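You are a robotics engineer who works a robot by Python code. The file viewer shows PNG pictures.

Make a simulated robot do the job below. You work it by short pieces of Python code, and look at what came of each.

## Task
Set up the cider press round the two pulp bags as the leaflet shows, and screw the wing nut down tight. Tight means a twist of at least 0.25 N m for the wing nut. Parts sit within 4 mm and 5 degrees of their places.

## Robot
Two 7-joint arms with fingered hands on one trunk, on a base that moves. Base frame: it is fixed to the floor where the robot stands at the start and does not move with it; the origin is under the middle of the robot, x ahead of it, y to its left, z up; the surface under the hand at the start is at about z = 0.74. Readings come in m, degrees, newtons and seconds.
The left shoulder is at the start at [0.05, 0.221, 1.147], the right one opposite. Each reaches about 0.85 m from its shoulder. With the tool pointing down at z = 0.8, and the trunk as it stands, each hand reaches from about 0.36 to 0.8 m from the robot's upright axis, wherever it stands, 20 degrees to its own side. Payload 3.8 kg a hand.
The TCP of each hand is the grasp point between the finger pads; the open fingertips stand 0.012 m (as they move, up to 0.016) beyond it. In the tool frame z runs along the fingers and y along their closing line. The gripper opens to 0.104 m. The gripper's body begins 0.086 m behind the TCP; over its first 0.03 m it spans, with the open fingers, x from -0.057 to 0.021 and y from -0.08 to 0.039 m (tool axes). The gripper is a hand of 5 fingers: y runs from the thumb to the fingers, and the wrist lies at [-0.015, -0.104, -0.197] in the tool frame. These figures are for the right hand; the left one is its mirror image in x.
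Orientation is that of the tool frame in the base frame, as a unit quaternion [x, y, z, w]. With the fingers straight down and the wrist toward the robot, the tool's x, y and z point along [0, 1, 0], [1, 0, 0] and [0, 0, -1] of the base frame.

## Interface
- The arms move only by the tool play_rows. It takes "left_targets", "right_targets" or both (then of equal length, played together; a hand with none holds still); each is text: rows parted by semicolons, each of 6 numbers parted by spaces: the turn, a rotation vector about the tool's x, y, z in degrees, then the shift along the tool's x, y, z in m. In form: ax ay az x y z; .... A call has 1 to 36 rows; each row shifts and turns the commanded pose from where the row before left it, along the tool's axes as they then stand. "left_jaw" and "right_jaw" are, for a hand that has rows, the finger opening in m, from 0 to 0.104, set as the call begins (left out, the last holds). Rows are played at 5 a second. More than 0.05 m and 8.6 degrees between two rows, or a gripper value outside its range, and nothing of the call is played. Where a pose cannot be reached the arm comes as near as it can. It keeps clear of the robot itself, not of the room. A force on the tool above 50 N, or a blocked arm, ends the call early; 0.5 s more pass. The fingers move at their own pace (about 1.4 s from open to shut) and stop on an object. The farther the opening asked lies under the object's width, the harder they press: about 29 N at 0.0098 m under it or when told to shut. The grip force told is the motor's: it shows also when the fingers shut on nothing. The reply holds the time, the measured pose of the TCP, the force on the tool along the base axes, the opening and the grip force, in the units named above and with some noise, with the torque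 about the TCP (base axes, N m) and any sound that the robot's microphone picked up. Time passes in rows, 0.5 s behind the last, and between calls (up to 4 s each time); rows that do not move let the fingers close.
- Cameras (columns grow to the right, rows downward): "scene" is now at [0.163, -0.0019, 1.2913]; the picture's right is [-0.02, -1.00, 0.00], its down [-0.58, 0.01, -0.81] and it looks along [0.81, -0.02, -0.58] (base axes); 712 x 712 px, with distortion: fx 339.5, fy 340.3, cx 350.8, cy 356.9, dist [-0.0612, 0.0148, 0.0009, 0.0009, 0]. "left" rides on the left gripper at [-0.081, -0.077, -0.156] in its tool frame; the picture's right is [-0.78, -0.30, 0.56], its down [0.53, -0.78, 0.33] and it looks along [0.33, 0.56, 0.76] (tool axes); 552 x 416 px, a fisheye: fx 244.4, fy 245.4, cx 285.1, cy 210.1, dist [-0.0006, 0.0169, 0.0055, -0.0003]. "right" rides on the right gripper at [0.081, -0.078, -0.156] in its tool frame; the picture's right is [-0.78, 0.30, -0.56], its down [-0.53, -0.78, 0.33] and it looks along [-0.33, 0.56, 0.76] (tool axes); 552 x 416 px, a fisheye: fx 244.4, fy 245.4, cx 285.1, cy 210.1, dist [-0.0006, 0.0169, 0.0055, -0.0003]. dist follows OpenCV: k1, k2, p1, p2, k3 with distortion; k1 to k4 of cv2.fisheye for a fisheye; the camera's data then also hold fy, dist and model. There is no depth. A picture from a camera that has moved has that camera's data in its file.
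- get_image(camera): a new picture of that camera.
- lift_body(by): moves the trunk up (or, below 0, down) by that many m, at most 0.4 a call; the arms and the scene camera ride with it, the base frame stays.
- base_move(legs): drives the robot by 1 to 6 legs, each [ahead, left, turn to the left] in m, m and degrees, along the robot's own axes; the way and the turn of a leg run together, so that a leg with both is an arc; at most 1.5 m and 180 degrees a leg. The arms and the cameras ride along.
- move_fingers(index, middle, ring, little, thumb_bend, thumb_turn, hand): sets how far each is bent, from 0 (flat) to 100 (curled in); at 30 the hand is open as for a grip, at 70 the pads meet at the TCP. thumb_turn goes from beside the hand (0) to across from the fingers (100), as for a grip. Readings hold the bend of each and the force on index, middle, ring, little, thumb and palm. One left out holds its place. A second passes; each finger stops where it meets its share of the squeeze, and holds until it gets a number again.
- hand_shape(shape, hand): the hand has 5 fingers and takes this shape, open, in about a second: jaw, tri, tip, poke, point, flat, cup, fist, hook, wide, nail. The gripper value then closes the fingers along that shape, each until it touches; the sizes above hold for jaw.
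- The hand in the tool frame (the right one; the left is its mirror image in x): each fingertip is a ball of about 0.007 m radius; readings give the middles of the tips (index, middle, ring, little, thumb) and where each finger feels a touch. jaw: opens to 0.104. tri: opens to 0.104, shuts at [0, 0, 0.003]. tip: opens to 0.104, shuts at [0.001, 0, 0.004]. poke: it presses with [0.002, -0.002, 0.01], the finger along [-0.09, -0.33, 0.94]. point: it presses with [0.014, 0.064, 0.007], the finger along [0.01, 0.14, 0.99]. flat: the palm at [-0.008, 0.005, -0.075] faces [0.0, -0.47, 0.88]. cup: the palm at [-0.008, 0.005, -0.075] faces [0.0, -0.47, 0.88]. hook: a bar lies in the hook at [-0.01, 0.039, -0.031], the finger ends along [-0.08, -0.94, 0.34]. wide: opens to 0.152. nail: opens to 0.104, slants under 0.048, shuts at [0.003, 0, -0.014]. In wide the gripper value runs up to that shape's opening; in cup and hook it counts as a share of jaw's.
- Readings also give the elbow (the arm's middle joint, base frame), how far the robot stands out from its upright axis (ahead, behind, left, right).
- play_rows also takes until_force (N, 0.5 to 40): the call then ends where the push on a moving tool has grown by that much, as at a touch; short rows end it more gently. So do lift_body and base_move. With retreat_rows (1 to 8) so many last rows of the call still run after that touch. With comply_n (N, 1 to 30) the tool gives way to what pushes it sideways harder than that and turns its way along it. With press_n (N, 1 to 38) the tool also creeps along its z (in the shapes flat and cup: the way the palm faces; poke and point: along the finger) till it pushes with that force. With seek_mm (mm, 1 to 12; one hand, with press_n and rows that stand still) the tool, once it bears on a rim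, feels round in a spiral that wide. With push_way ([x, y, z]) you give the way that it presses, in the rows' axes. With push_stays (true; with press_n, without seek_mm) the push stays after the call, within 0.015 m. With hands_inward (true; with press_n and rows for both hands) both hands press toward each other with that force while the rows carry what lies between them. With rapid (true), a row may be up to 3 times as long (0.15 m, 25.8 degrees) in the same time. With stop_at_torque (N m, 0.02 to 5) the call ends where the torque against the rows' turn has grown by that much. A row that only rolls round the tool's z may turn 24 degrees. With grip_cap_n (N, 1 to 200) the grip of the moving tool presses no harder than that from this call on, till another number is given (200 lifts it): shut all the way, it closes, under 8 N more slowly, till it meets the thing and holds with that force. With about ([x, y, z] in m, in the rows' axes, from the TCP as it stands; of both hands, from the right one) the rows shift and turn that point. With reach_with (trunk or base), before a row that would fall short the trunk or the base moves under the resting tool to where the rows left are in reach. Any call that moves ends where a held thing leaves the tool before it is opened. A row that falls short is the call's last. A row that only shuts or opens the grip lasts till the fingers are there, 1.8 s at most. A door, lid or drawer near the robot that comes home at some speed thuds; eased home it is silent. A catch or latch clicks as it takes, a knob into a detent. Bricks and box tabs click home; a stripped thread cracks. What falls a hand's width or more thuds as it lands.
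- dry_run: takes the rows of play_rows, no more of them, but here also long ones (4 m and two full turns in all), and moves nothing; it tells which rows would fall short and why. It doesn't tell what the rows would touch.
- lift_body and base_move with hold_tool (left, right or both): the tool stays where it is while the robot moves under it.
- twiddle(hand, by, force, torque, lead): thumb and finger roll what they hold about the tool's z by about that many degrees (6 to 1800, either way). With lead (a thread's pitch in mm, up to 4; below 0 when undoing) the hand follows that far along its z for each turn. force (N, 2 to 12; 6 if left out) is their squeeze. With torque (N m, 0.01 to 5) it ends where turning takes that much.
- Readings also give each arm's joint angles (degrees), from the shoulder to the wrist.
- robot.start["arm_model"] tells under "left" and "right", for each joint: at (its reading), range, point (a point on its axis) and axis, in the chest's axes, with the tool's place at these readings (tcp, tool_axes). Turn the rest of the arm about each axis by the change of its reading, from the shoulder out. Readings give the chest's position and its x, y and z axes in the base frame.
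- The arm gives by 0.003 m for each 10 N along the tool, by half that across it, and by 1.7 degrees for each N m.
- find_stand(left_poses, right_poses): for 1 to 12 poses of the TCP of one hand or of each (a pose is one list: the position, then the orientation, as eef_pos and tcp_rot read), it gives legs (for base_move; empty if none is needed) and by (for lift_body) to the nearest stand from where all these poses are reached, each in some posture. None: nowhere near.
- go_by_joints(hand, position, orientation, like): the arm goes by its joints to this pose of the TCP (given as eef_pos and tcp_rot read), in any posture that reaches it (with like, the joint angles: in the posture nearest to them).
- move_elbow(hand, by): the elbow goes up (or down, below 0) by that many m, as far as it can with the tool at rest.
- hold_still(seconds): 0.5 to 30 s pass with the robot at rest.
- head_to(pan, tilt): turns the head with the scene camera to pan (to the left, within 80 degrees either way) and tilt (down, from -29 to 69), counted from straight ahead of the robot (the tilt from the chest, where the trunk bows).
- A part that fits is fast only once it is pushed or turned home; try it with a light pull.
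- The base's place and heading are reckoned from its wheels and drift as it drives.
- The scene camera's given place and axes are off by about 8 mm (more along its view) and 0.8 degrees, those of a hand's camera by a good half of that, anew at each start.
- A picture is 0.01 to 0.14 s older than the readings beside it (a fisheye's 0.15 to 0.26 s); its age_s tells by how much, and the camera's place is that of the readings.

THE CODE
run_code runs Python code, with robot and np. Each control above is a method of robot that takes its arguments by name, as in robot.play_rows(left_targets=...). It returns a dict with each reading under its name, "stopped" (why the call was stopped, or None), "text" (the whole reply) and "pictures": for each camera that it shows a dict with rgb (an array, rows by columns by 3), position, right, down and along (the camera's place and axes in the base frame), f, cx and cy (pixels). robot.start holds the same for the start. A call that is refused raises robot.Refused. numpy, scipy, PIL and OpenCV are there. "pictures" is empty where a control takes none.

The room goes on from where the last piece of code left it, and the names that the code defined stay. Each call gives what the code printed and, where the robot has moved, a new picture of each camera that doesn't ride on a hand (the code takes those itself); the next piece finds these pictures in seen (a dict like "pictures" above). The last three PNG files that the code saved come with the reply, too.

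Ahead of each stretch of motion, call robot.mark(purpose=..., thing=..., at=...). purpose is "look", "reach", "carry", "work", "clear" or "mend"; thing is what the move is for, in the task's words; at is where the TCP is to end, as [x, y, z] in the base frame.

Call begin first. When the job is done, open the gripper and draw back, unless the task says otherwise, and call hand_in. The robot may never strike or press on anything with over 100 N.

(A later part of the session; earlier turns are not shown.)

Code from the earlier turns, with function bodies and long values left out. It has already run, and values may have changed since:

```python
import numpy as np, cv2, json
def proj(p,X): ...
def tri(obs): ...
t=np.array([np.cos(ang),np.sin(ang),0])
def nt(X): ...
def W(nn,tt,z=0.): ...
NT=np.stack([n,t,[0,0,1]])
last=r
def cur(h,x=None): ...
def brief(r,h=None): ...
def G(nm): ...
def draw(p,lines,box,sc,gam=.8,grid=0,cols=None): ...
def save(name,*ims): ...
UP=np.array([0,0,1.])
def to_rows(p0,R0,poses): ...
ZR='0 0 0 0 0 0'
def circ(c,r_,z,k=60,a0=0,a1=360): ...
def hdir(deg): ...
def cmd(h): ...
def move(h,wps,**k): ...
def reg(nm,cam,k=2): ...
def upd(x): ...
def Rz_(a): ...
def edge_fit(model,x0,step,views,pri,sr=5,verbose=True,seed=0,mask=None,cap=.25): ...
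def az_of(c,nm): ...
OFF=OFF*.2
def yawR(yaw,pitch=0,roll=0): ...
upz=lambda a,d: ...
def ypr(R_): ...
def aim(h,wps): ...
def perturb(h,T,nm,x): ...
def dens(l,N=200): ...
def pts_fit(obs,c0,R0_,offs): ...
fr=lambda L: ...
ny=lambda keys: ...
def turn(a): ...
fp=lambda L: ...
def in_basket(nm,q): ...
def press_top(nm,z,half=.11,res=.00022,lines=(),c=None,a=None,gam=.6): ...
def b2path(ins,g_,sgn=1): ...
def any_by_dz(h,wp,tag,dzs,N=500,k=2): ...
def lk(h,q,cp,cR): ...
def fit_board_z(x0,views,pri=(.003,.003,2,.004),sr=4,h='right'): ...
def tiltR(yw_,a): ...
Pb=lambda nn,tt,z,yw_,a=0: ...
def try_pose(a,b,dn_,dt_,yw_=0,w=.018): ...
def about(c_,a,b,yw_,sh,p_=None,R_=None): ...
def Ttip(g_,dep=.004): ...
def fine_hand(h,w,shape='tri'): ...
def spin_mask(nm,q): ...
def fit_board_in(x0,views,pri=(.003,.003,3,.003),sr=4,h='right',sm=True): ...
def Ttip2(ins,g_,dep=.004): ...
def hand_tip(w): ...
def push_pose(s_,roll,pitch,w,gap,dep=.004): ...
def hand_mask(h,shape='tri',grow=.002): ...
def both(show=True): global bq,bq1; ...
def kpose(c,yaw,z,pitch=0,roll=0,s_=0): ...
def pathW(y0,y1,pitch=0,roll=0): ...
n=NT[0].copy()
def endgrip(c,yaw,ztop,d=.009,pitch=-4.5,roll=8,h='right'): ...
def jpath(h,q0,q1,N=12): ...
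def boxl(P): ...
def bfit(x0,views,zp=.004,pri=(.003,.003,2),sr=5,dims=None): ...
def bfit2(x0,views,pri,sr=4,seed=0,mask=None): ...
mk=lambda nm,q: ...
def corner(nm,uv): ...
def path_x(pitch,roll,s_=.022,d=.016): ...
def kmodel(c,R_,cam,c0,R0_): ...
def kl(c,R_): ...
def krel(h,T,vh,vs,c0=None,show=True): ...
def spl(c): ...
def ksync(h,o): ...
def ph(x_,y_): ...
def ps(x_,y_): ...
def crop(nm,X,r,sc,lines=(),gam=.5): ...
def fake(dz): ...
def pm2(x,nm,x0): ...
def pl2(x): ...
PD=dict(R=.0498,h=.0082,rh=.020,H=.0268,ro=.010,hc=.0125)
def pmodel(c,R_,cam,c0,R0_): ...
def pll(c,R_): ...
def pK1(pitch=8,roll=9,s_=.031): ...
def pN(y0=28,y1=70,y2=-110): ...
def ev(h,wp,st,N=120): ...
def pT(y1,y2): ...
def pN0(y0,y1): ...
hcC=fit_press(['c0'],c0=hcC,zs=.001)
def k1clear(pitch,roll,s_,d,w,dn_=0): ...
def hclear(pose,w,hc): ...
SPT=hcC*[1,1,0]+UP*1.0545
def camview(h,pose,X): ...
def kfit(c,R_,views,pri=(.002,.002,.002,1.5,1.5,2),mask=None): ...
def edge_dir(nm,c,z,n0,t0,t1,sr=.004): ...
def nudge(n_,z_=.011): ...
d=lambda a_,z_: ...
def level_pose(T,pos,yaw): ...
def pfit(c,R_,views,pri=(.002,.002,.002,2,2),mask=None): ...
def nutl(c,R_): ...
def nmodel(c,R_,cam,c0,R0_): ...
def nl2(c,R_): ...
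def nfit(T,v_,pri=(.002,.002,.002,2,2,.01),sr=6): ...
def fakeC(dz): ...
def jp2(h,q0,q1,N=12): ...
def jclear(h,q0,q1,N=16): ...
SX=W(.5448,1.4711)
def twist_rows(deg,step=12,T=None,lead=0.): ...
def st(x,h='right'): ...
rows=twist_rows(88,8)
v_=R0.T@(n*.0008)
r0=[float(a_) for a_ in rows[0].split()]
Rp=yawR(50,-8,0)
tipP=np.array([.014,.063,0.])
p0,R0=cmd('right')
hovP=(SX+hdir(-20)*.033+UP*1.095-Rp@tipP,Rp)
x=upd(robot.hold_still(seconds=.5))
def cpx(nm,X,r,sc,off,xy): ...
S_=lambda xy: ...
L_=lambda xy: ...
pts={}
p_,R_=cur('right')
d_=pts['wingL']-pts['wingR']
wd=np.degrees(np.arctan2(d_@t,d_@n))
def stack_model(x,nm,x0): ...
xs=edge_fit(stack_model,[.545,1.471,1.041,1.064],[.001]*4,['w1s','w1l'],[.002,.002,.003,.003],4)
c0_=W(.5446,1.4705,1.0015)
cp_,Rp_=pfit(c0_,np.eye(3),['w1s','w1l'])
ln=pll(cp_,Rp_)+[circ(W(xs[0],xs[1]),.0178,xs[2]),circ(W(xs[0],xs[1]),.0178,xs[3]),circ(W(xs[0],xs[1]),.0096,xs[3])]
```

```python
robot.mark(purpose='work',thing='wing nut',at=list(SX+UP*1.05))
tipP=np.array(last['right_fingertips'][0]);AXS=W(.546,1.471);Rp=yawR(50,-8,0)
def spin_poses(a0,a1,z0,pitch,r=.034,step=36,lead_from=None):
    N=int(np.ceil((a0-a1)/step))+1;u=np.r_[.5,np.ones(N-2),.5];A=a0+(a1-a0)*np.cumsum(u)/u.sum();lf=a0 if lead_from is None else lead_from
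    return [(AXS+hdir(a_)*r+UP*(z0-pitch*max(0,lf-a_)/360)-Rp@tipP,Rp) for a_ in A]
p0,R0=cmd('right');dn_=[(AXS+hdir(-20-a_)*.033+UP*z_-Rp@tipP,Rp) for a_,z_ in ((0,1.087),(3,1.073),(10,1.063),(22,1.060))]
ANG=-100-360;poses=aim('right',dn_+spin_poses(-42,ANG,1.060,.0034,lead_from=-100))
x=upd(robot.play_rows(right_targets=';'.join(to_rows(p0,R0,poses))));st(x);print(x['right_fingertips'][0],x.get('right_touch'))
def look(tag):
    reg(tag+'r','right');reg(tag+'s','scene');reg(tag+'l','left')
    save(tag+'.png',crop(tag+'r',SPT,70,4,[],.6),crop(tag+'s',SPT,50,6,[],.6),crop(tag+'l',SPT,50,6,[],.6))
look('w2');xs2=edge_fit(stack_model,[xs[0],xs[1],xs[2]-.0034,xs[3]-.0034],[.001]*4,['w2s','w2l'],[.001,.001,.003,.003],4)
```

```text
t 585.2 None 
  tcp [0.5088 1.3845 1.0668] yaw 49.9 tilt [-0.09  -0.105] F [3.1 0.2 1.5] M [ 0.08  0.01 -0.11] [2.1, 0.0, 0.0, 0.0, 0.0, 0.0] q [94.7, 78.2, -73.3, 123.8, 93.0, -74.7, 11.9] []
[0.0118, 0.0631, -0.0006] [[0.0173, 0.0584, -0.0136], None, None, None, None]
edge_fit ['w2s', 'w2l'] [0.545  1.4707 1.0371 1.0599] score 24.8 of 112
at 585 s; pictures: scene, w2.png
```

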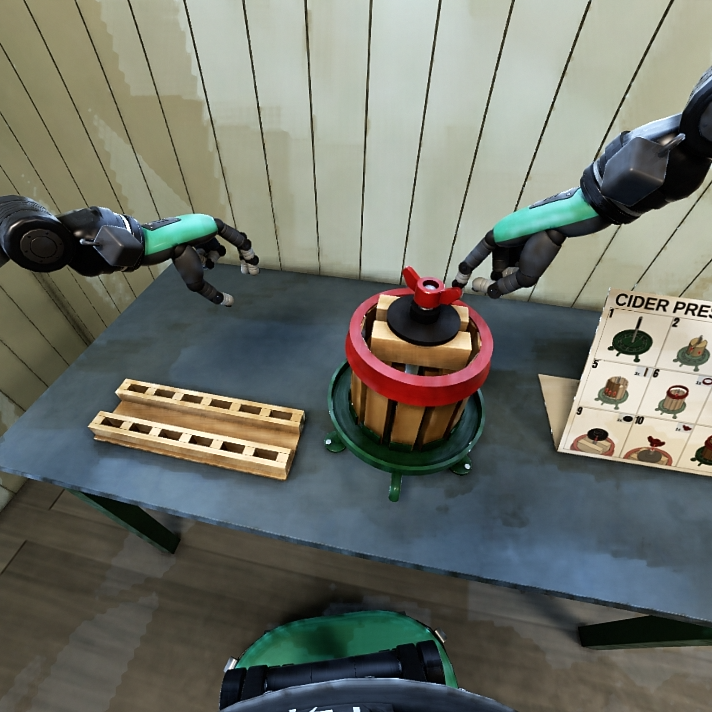

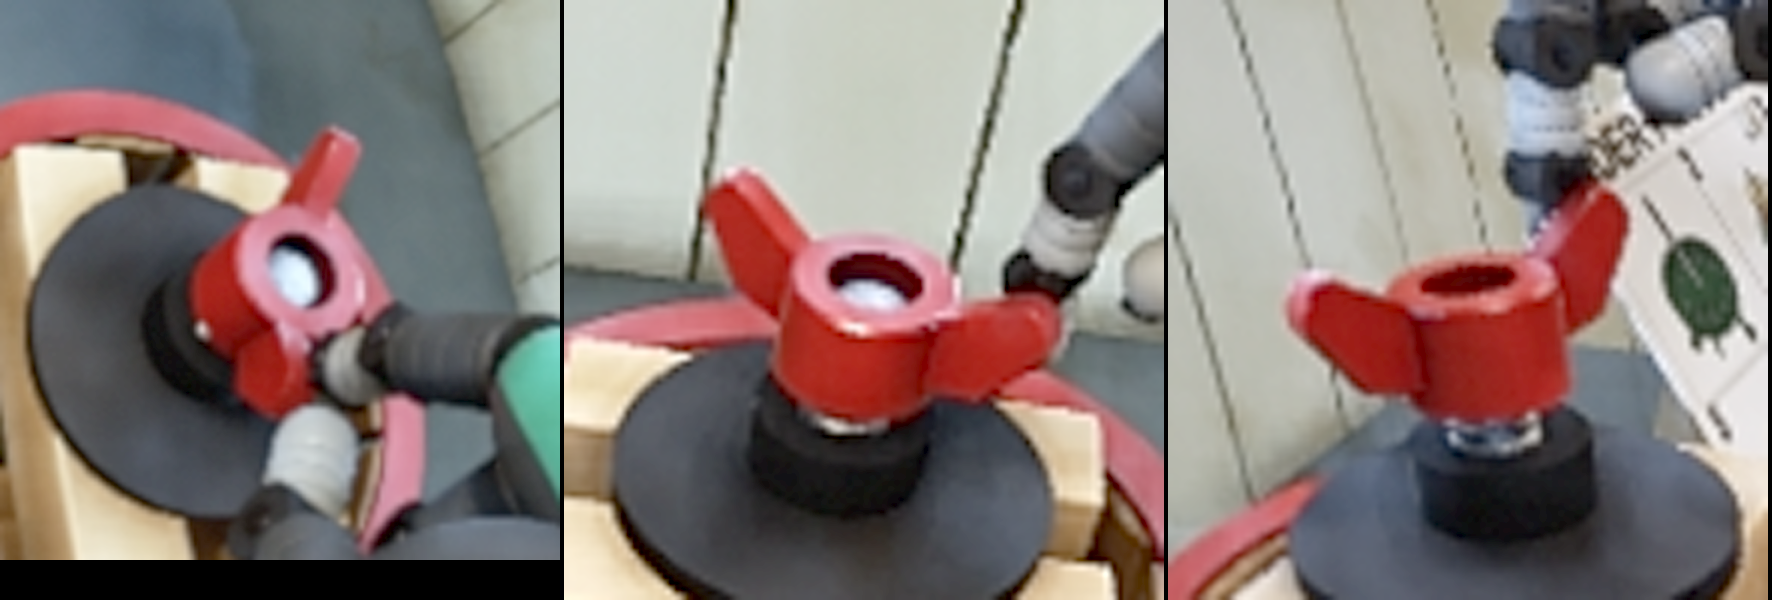

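```python
def spin(turns,z0,pitch=.0037,**k):
    global ANG
    p0,R0=cmd('right');ps_=spin_poses(ANG,ANG-360*turns,z0,pitch);s0_=AXS+hdir(ANG)*.034+UP*z0-Rp@tipP
    poses=[(p_+OFF[0],OFF[1]@R_) for p_,R_ in ps_];x=upd(robot.play_rows(right_targets=';'.join(to_rows(p0,R0,poses)),**k));ANG-=360*turns;st(x);print(x['right_fingertips'][0],x.get('right_touch'));return x
p0,R0=cmd('right');z1=1.060-.0034;OFF=(p0-(AXS+hdir(ANG)*.034+UP*z1-Rp@tipP),R0@Rp.T);print(NT@OFF[0])
x=spin(2,z1);look('w3');xs3=edge_fit(stack_model,[xs[0],xs[1],xs2[2]-.0074,xs2[3]-.0074],[.001]*4,['w3s','w3l'],[.001,.001,.002,.002],4)
cp_,Rp_=pfit(cp_,np.eye(3),['w3s','w3l']);print('plate',nt(cp_).round(4))
```

```text
[-0.0015 -0.0008  0.0008]
t 590.1 None 
  tcp [0.5095 1.3801 1.057 ] yaw 49.9 tilt [-0.09  -0.107] F [1.6 0.3 0.7] M [ 0.04 -0.   -0.1 ] [1.2, 0.1, 0.0, 0.0, 0.0, 0.0] q [96.7, 79.0, -75.7, 124.1, 93.2, -73.9, 11.3] []
[0.0125, 0.062, 0.0001] [[0.0193, 0.0581, -0.0137], None, None, None, None]
edge_fit ['w3s', 'w3l'] [0.545  1.4708 1.0293 1.0518] score 23.8 of 112
edge_fit ['w3s', 'w3l'] [ 0.0008  0.001  -0.0004  0.6222  1.1771] score 68.5 of 210
plate [0.5451 1.4708 0.9993]
at 590 s; pictures: scene, w3.png
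```

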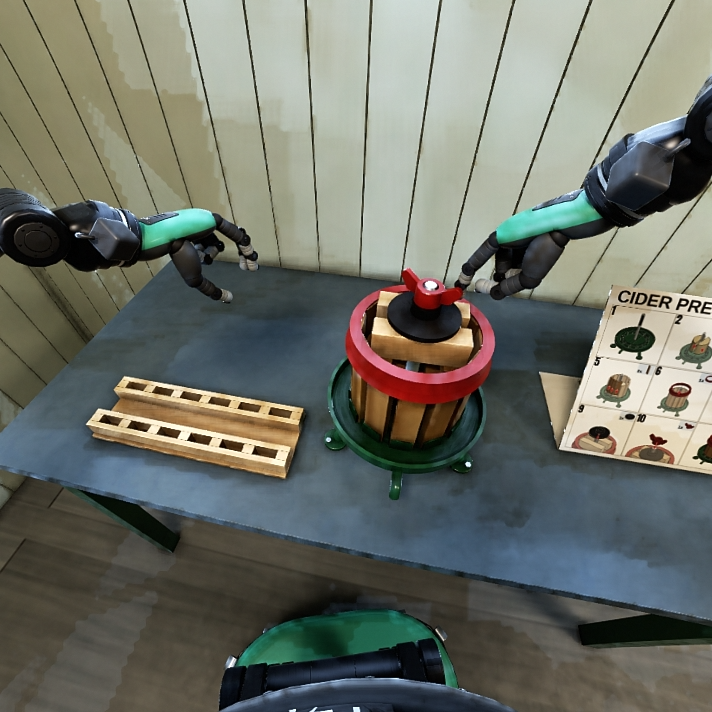

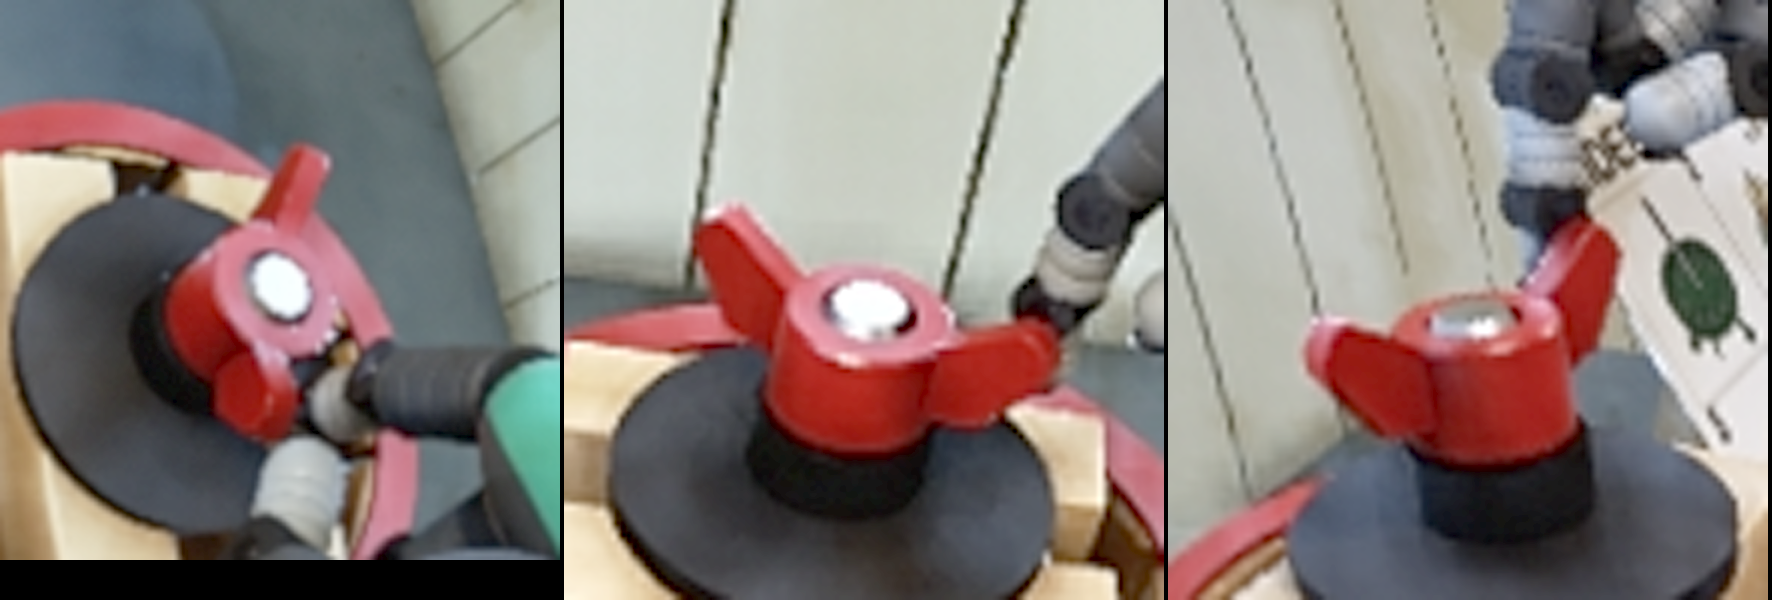

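```python
z1-=.0074
p0,R0=cmd('right');ps_=spin_poses(ANG,ANG-300,z1,.004,r=.033,step=12);poses=[(p_+OFF[0],OFF[1]@R_) for p_,R_ in ps_]
x=upd(robot.play_rows(right_targets=';'.join(to_rows(p0,R0,poses)),until_force=5));st(x);print(x['right_fingertips'][0],x.get('right_touch'))
p_,R_=cur('right');d_=p_+R_@np.array(x['right_fingertips'][0])-AXS;print('tip angle',np.degrees(np.arctan2(d_@t,d_@n)),np.hypot(d_@t,d_@n),d_[2])
look('w4');xs4=edge_fit(stack_model,[xs[0],xs[1],xs3[2]-.0025,xs3[3]-.0025],[.001]*4,['w4s','w4l'],[.001,.001,.002,.002],4)
```

```text
t 596.2 stopped in row 20 (right hand): the force on the tool changed by as much as was asked; the commanded pose now lies on the row's line, as far along as the tool got 
  tcp [0.5386 1.4381 1.057 ] yaw 50.8 tilt [-0.089 -0.106] F [-2.1  1.5  1.2] M [ 0.04 -0.03  0.16] [2.5, 0.1, 0.0, 0.1, 0.0, 0.0] q [96.3, 65.9, -77.1, 115.9, 88.9, -73.8, 15.3] []
[0.0133, 0.0648, 0.0004] [[0.0075, 0.0605, -0.013], None, None, None, None]
tip angle 47.68339636607393 0.03398615739364851 1.0476758313309587
edge_fit ['w4s', 'w4l'] [0.5454 1.4709 1.0267 1.0495] score 23.3 of 112
at 596 s; pictures: scene, w4.png
```

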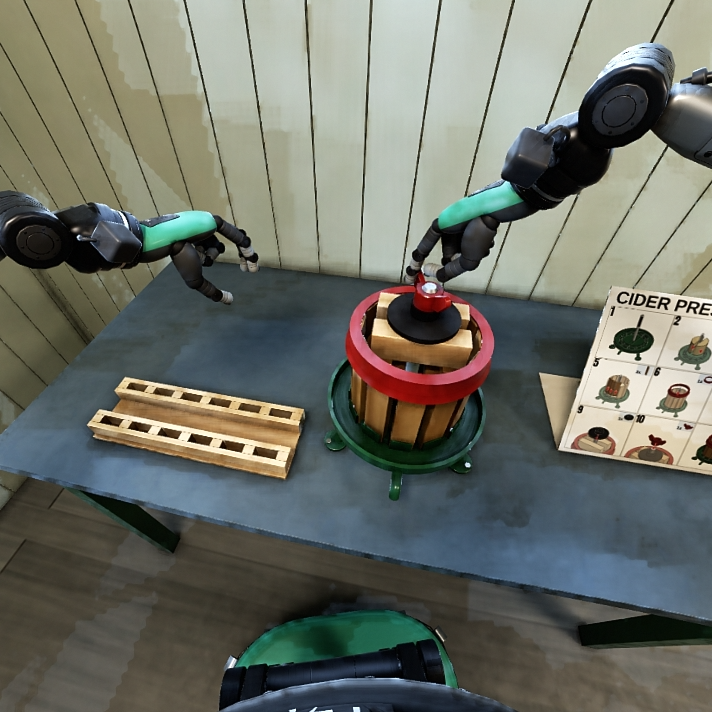

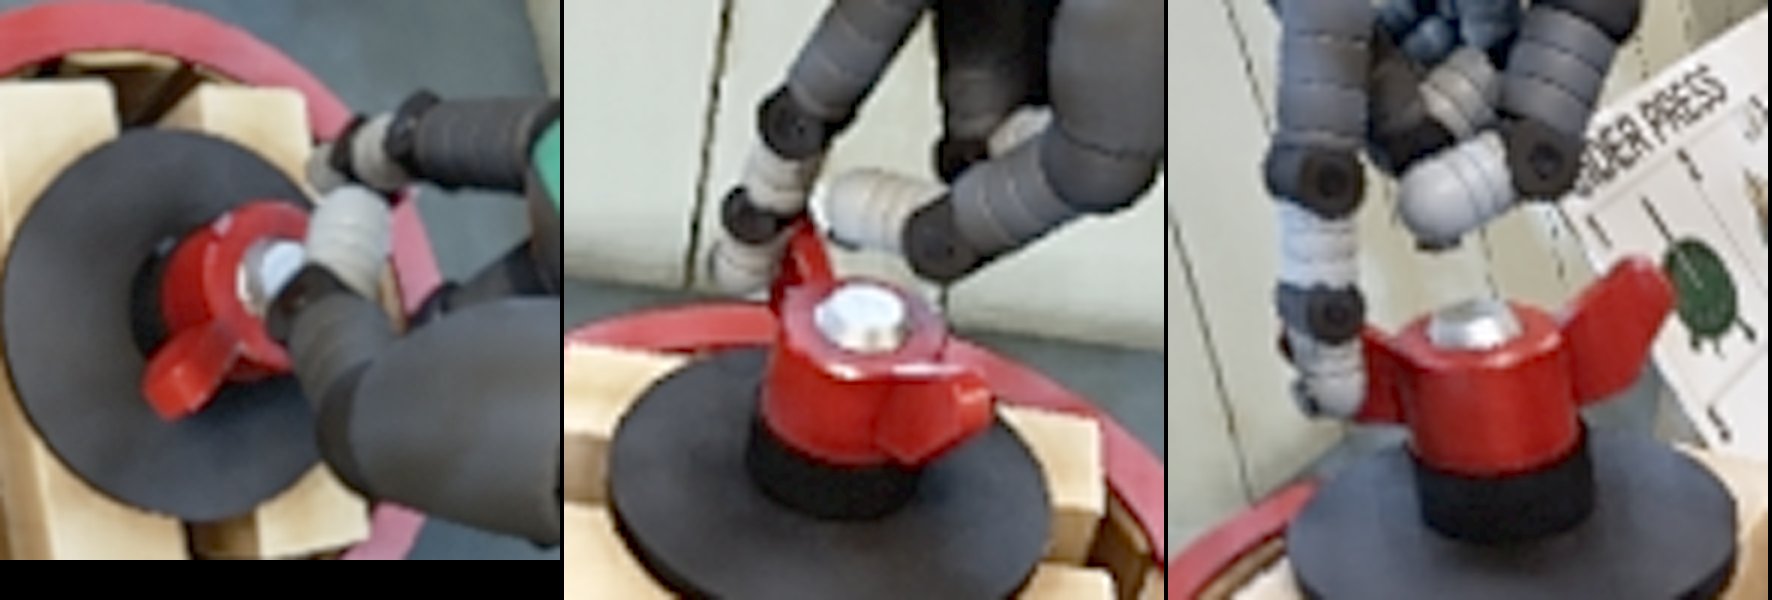

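```python
ANG=47.;z1=z1-.004*212/360
p0,R0=cmd('right');d_=p0+R0@tipP-AXS-OFF[0];ANG=np.degrees(np.arctan2(d_@t,d_@n));print(ANG)
ps_=spin_poses(ANG,ANG-150,z1,.004,r=.033,step=8);poses=[(p_+OFF[0],OFF[1]@R_) for p_,R_ in ps_]
x=upd(robot.play_rows(right_targets=';'.join(to_rows(p0,R0,poses)),until_force=4.5));st(x);print(x['right_fingertips'][0],x.get('right_touch'))
p_,R_=cur('right');d_=p_+R_@np.array(x['right_fingertips'][0])-AXS;print('tip angle',np.degrees(np.arctan2(d_@t,d_@n)),np.hypot(d_@t,d_@n),d_[2])
look('w5');xs5=edge_fit(stack_model,xs4,[.001]*4,['w5s','w5l'],[.001,.001,.002,.002],4)
```

```text
45.07497086412053
t 597.5 stopped in row 4 (right hand): the force on the tool changed by as much as was asked; the commanded pose now lies on the row's line, as far along as the tool got 
  tcp [0.5403 1.4351 1.0558] yaw 51.2 tilt [-0.091 -0.106] F [-1.4  2.4  0.4] M [0.   0.   0.23] [3.8, 0.2, 0.1, 0.1, 0.0, 0.1] q [95.9, 66.0, -76.7, 115.3, 89.3, -73.9, 14.1] []
[0.0138, 0.0632, -0.0009] [[0.0095, 0.0621, -0.0026], None, None, None, None]
tip angle 43.36553912960108 0.03150235915184529 1.0479269251576737
edge_fit ['w5s', 'w5l'] [0.5456 1.4709 1.0265 1.0494] score 23.0 of 112
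at 597 s; pictures: scene, w5.png
```

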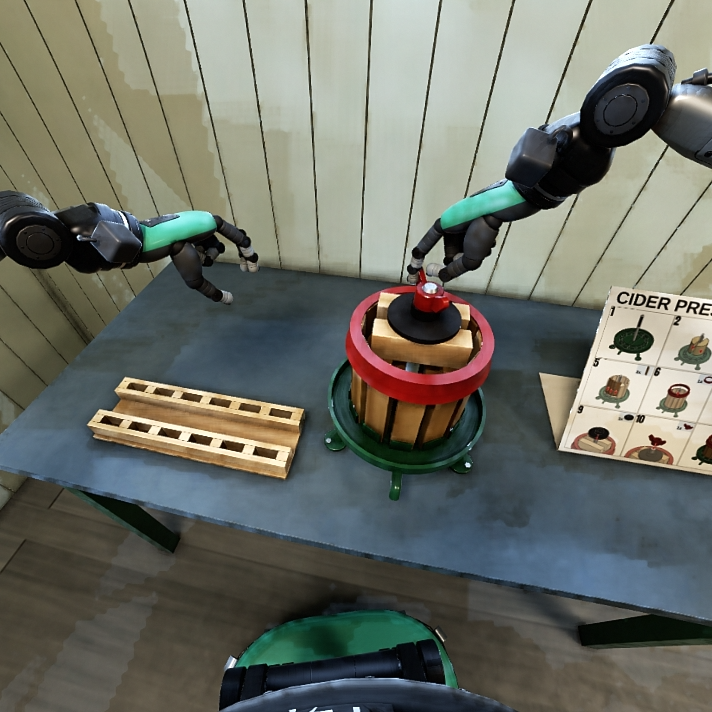

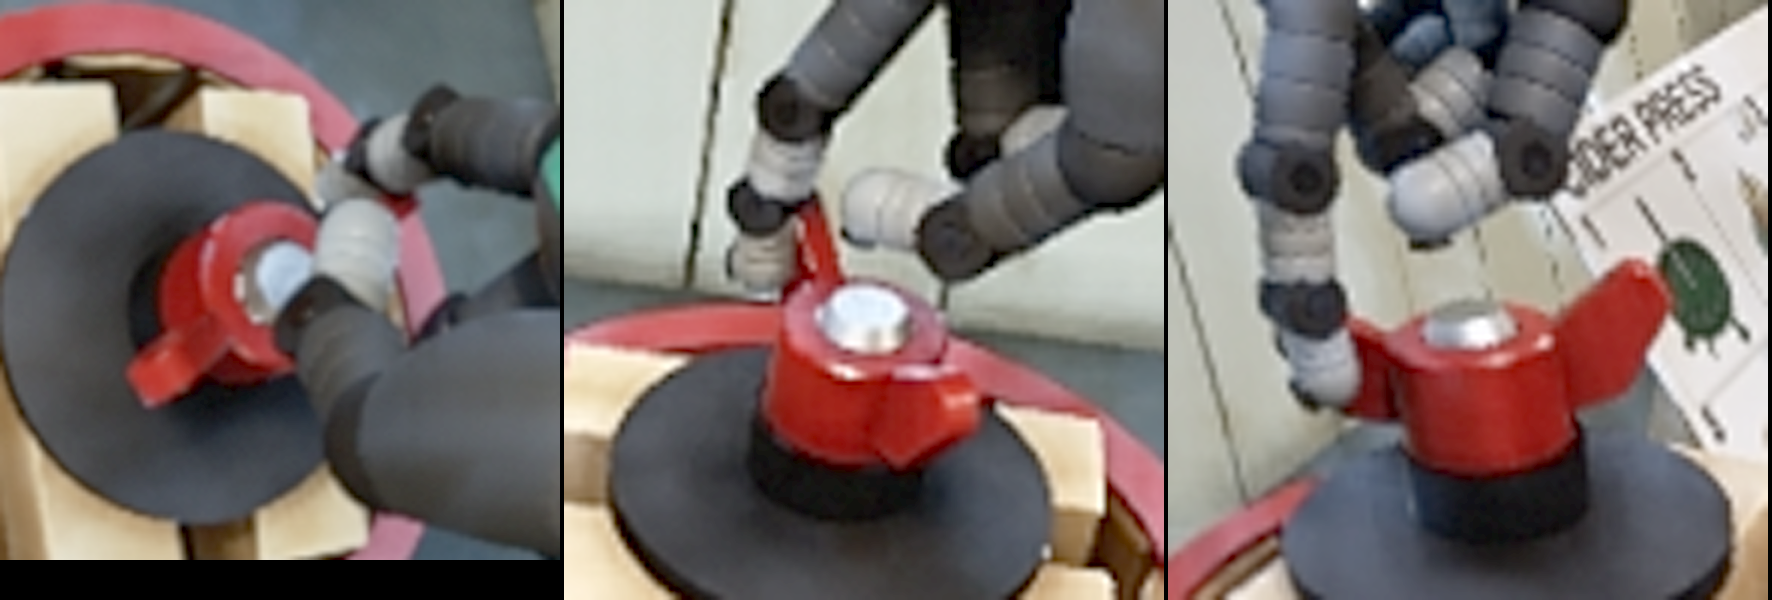

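```python
X,e=tri([(G('w5s'),*cpx('w5s',SPT,50,6,564,(958,398))),(G('w5l'),*cpx('w5l',SPT,50,6,1168,(1658,275)))]);d_=W(.545,1.4705)-X;wd=np.degrees(np.arctan2(d_@t,d_@n));print('wing',wd,e,nt(X))
yT=wd+62;AXN=W(.5455,1.4708);Rg=yawR(yT);gT=(AXN+UP*1.0438-Rg@np.array([-.001,-.001,0]),Rg)
robot.mark(purpose='reach',thing='wing nut',at=list(gT[0]))
p0,R0=cmd('right');pb=p0+hdir(133)*.005
x=move('right',[(pb+UP*.003,R0),(pb+UP*.034,R0),upz(gT,.05)],v=[.03,.1,.1],w=40,quiet=True)
x=upd(robot.hand_shape(shape='tri',hand='right'))
x=move('right',aim('right',[upz(gT,.03)]),v=.06,jaw=.056,still=3);look('w6')
p_,R_=cur('right');T_=np.array(last['right_fingertips'])@R_.T+p_
xr=edge_fit(stack_model,xs5,[.001]*4,['w6r'],[.003,.003,.001,.001],5);print(nt(p_))
save('w6b.png',crop('w6r',SPT,80,5,[[q_] for q_ in T_]+nutl(W(xr[0],xr[1],xr[2]),Rz_(wd)),.6))
```

```text
wing 25.023096621815682 [0.0010162943790231324, 0.0010162943790231898] [0.5103 1.4543 1.058 ]
t 602.9 stopped None base [0.0389 1.5016] 14.8 chest [1.0708, 1.0502, 1.1929]
right nt [0.5456 1.471  1.0726] F [0.5, 0.4, -0.3] M [0.02, -0.01, 0.01] w 0.0546 g 0.1 [0.0, 0.0, 0.0, 0.0, 0.1, 0.0] q [89.6, 59.4, -69.7, 103.4, 108.0, -72.7, -28.7]
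  * left_mean force [0.11, 0.16, 0.05]
  * right_mean force [-0.1, -0.18, -0.15]
  * right joints allow a turn about the tool's z of [210.0, -140.0]
   off target mm [-0.8 -2.1 -1.7] deg 0.23
edge_fit ['w6r'] [0.5452 1.4705 1.0259 1.0502] score 16.1 of 56
[0.5456 1.471  1.0726]
at 603 s; pictures: scene, w6.png, w6b.png
```

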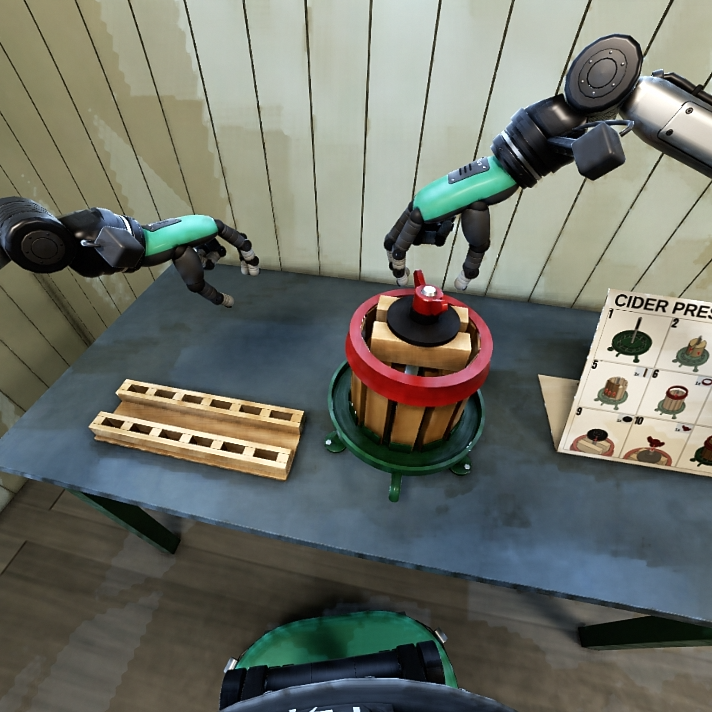

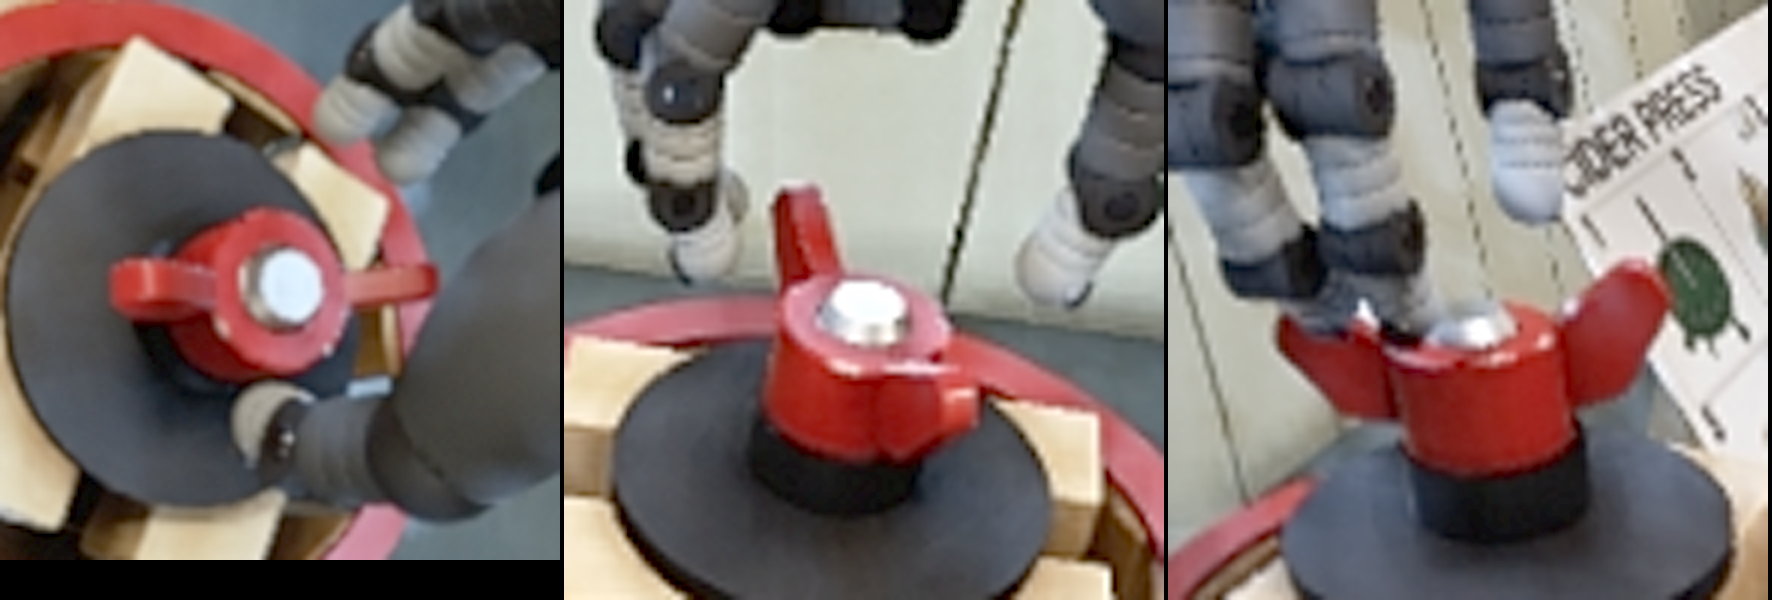

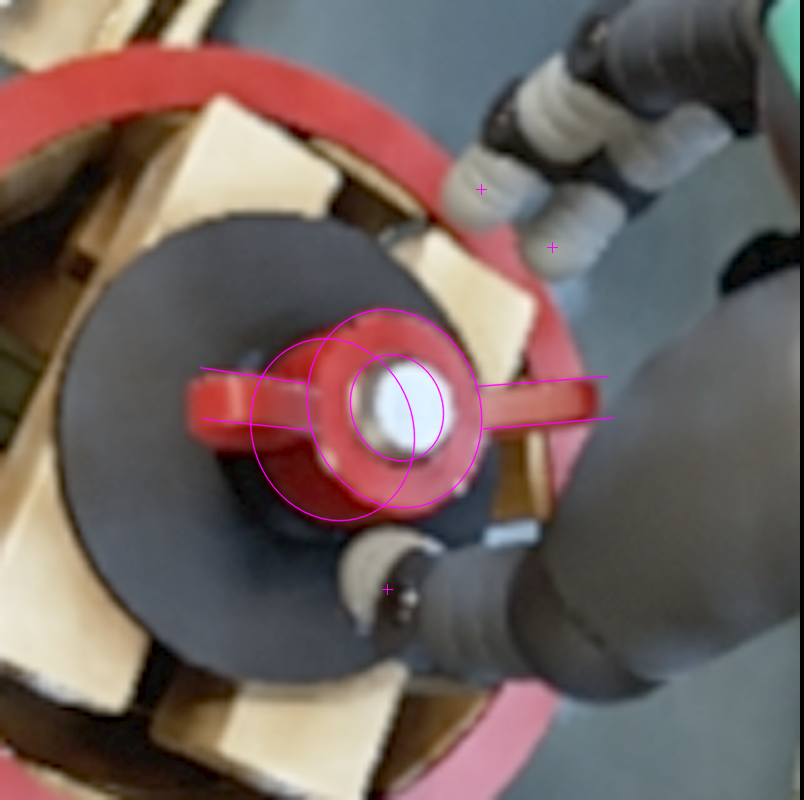

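```python
gT=(W(.5443,1.4712,1.044),Rg)
x=move('right',aim('right',[gT]),v=.05,until_force=4,jaw=.05,quiet=True);st(x)
if not x['stopped']:
    x=upd(robot.play_rows(right_targets=ZR+';'+ZR,right_jaw=0.,grip_cap_n=28))
    if x['right_finger forces'][4]<20: x=upd(robot.play_rows(right_targets=ZR,right_jaw=0.,grip_cap_n=28))
    st(x);print(x.get('right_touch'),x['right_grip_force'],x.get('right_mean force'));look('w7')
```

```text
t 604.6 None 
  tcp [0.5466 1.4712 1.0449] yaw 87.0 tilt [-0.002 -0.001] F [-0.1  0.9  0.2] M [ 0.    0.01 -0.01] [0.0, 0.0, 0.0, 0.1, 0.0, 0.1] q [86.5, 60.1, -70.5, 104.3, 106.4, -69.8, -30.1] []
t 607.0 None 
  tcp [0.5465 1.4712 1.0449] yaw 87.0 tilt [-0.002 -0.001] F [0.6 0.3 0. ] M [-0.01  0.04  0.02] [9.4, 8.9, 0.0, 0.0, 18.3, 0.0] q [86.5, 60.1, -70.5, 104.3, 106.4, -69.8, -30.0] []
[[0.0073, 0.0146, 0.0037], [-0.0066, 0.0153, 0.0047], None, None, [-0.0003, -0.0177, 0.0027]] 19.9 [0.11, 0.05, -0.08]
at 607 s; pictures: scene, w7.png
```

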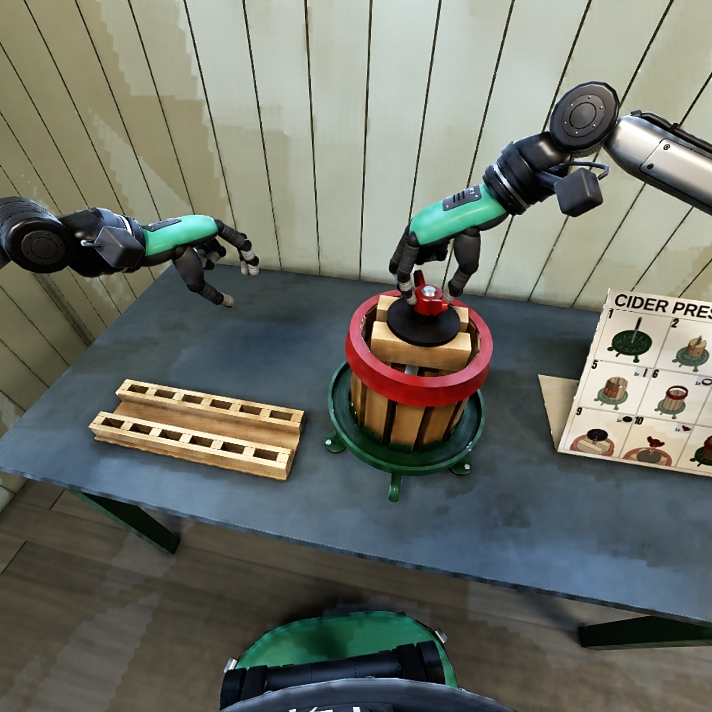

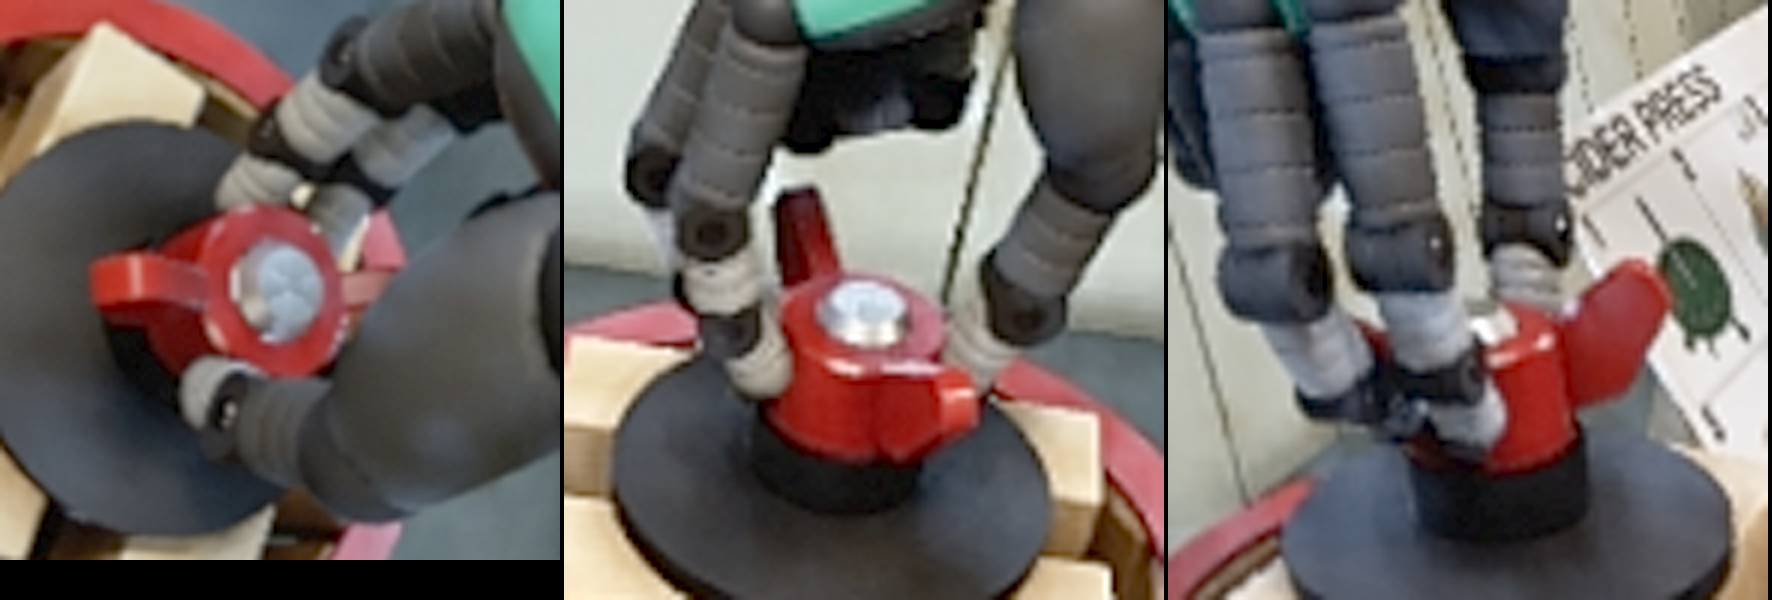

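```python
robot.mark(purpose='work',thing='wing nut',at=list(cur('right')[0]))
Tc=np.array([0,-.001,0.]);rows=twist_rows(72,3,T=Tc,lead=.002)
x=upd(robot.play_rows(right_targets=';'.join(rows),stop_at_torque=.36));st(x);print(x.get('right_touch'),x['right_grip_force'],x['right_fingertips']);print([l for l in x['text'].split('\n') if not l.startswith(('left','right_','chest','robot','head','stands','trunk'))]);look('w8')
```

```text
t 610.0 stopped in row 9 (right hand): the torque grew by the amount asked; the commanded pose is now the measured one 
  tcp [0.5451 1.472  1.0449] yaw 64.2 tilt [-0.     0.002] F [-0.4 -0.2  0.1] M [0.04 0.04 0.42] [24.0, 13.4, 0.1, 0.0, 27.4, 0.1] q [91.1, 64.9, -75.4, 114.3, 92.4, -63.1, 0.3] []
[[0.0058, 0.016, 0.0038], [-0.0071, 0.0151, 0.0045], None, None, [0.0001, -0.0179, 0.0033]] 27.8 [[0.0091, 0.0194, 0.0042], [-0.0085, 0.0203, 0.003], [-0.0252, -0.0036, -0.0668], [-0.0369, -0.0049, -0.0696], [-0.0008, -0.0217, 0.0026]]
['time_s: 610.0', "right joints allow a turn about the tool's z of: [180.0, -170.0]", 'stops so far: 3', 'stopped in row 9 (right hand): the torque grew by the amount asked; the commanded pose is now the measured one']
at 610 s; pictures: scene, w8.png
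```

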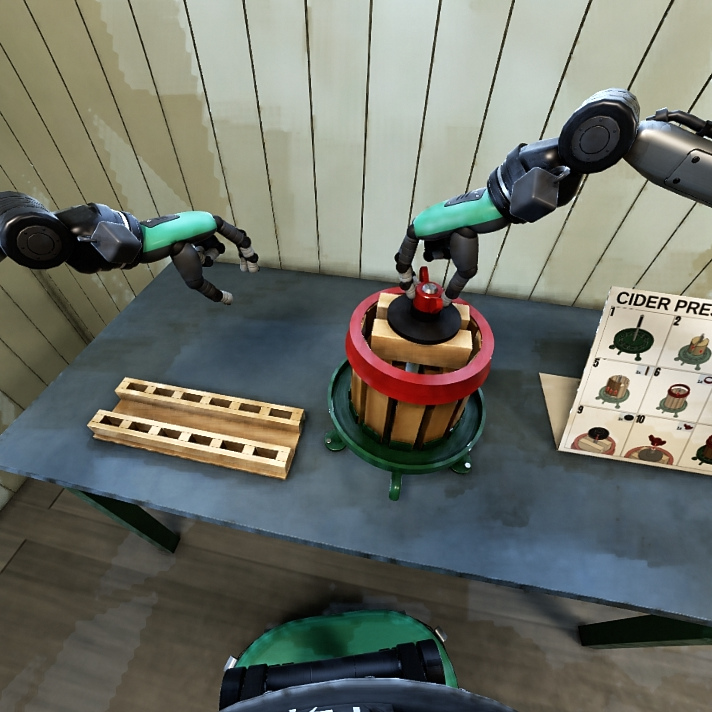

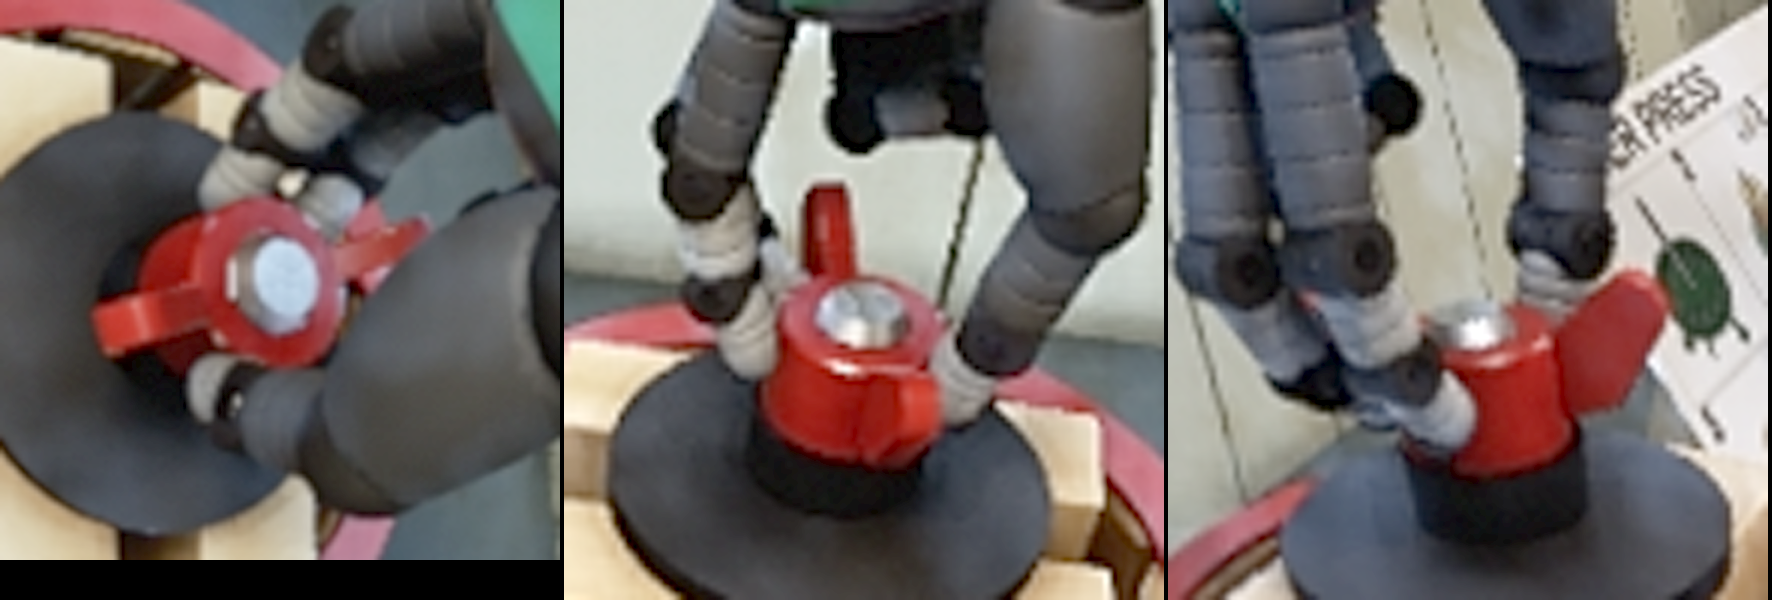

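```python
x=upd(robot.hold_still(seconds=.5));st(x);print(x.get('right_mean force'),[(k,x[k]) for k in x if 'mean' in k])
```

```text
t 610.6 None 
  tcp [0.5451 1.472  1.0449] yaw 64.4 tilt [-0.002  0.002] F [-1.   0.7  0.8] M [0.03 0.03 0.42] [24.0, 13.4, 0.0, 0.0, 27.4, 0.0] q [91.1, 64.8, -75.4, 114.2, 92.5, -63.1, 0.2] []
[-1.03, 0.63, 0.46] [('left_mean force', [-0.13, 0.04, -0.17]), ('right_mean force', [-1.03, 0.63, 0.46])]
at 611 s; pictures: scene
```

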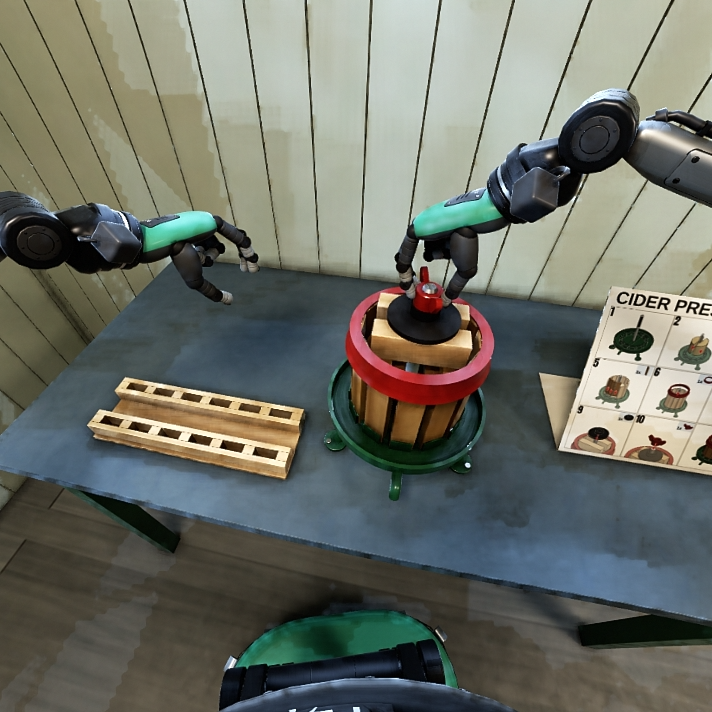

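```python
pe=(W(.44,1.27,1.12),yawR(45,10,0));robot.mark(purpose='clear',thing='wing nut',at=list(pe[0]))
p0,R0=cmd('right');R1=turn(3)@R0
x=upd(robot.play_rows(right_targets=';'.join(to_rows(p0,R0,[(p0,R0),(p0,turn(1.5)@R0),(p0,R1),(p0,R1)])),right_jaw=.06));st(x);print(x['right_gripper_width'])
assert x['right_gripper_width']>.04
p0,R0=cmd('right');x=move('right',[(p0+UP*.05,R0)],v=.1,quiet=True);reg('f0r','right')
x=move('right',[(p0+UP*.07-t*.05,R0),pe],v=.18,still=1)
reg('f1s','scene');reg('f1l','left');reg('f1r','right')
save('fin.png',draw(G('f0r'),[],(90,110,390,410),3,.7),draw(G('f1s'),[],(310,250,530,510),4,.7),crop('f1l',hcC,110,4,[],.7))
```

```text
t 612.9 None 
  tcp [0.5461 1.4719 1.0454] yaw 66.6 tilt [-0.002  0.002] F [0.3 0.7 0.2] M [-0.01  0.01  0.  ] [0.0, 0.0, 0.1, 0.1, 0.0, 0.0] q [90.8, 64.5, -75.0, 113.2, 94.2, -63.5, -3.1] []
0.0613
t 616.6 stopped None base [0.0389 1.5016] 14.8 chest [1.0732, 1.0496, 1.1866]
right nt [0.4384 1.2692 1.1185] F [-0.1, 0.5, -0.3] M [0.03, -0.01, 0.0] w 0.0613 g 0.0 [0.1, 0.1, 0.1, 0.0, 0.0, 0.0] q [99.8, 121.4, -68.3, 138.7, 116.6, -61.6, -11.1]
  * right joints allow a turn about the tool's z of [10.0, -120.0]
   off target mm [-1.6 -0.8 -1.5] deg 0.14
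at 617 s; pictures: scene
```

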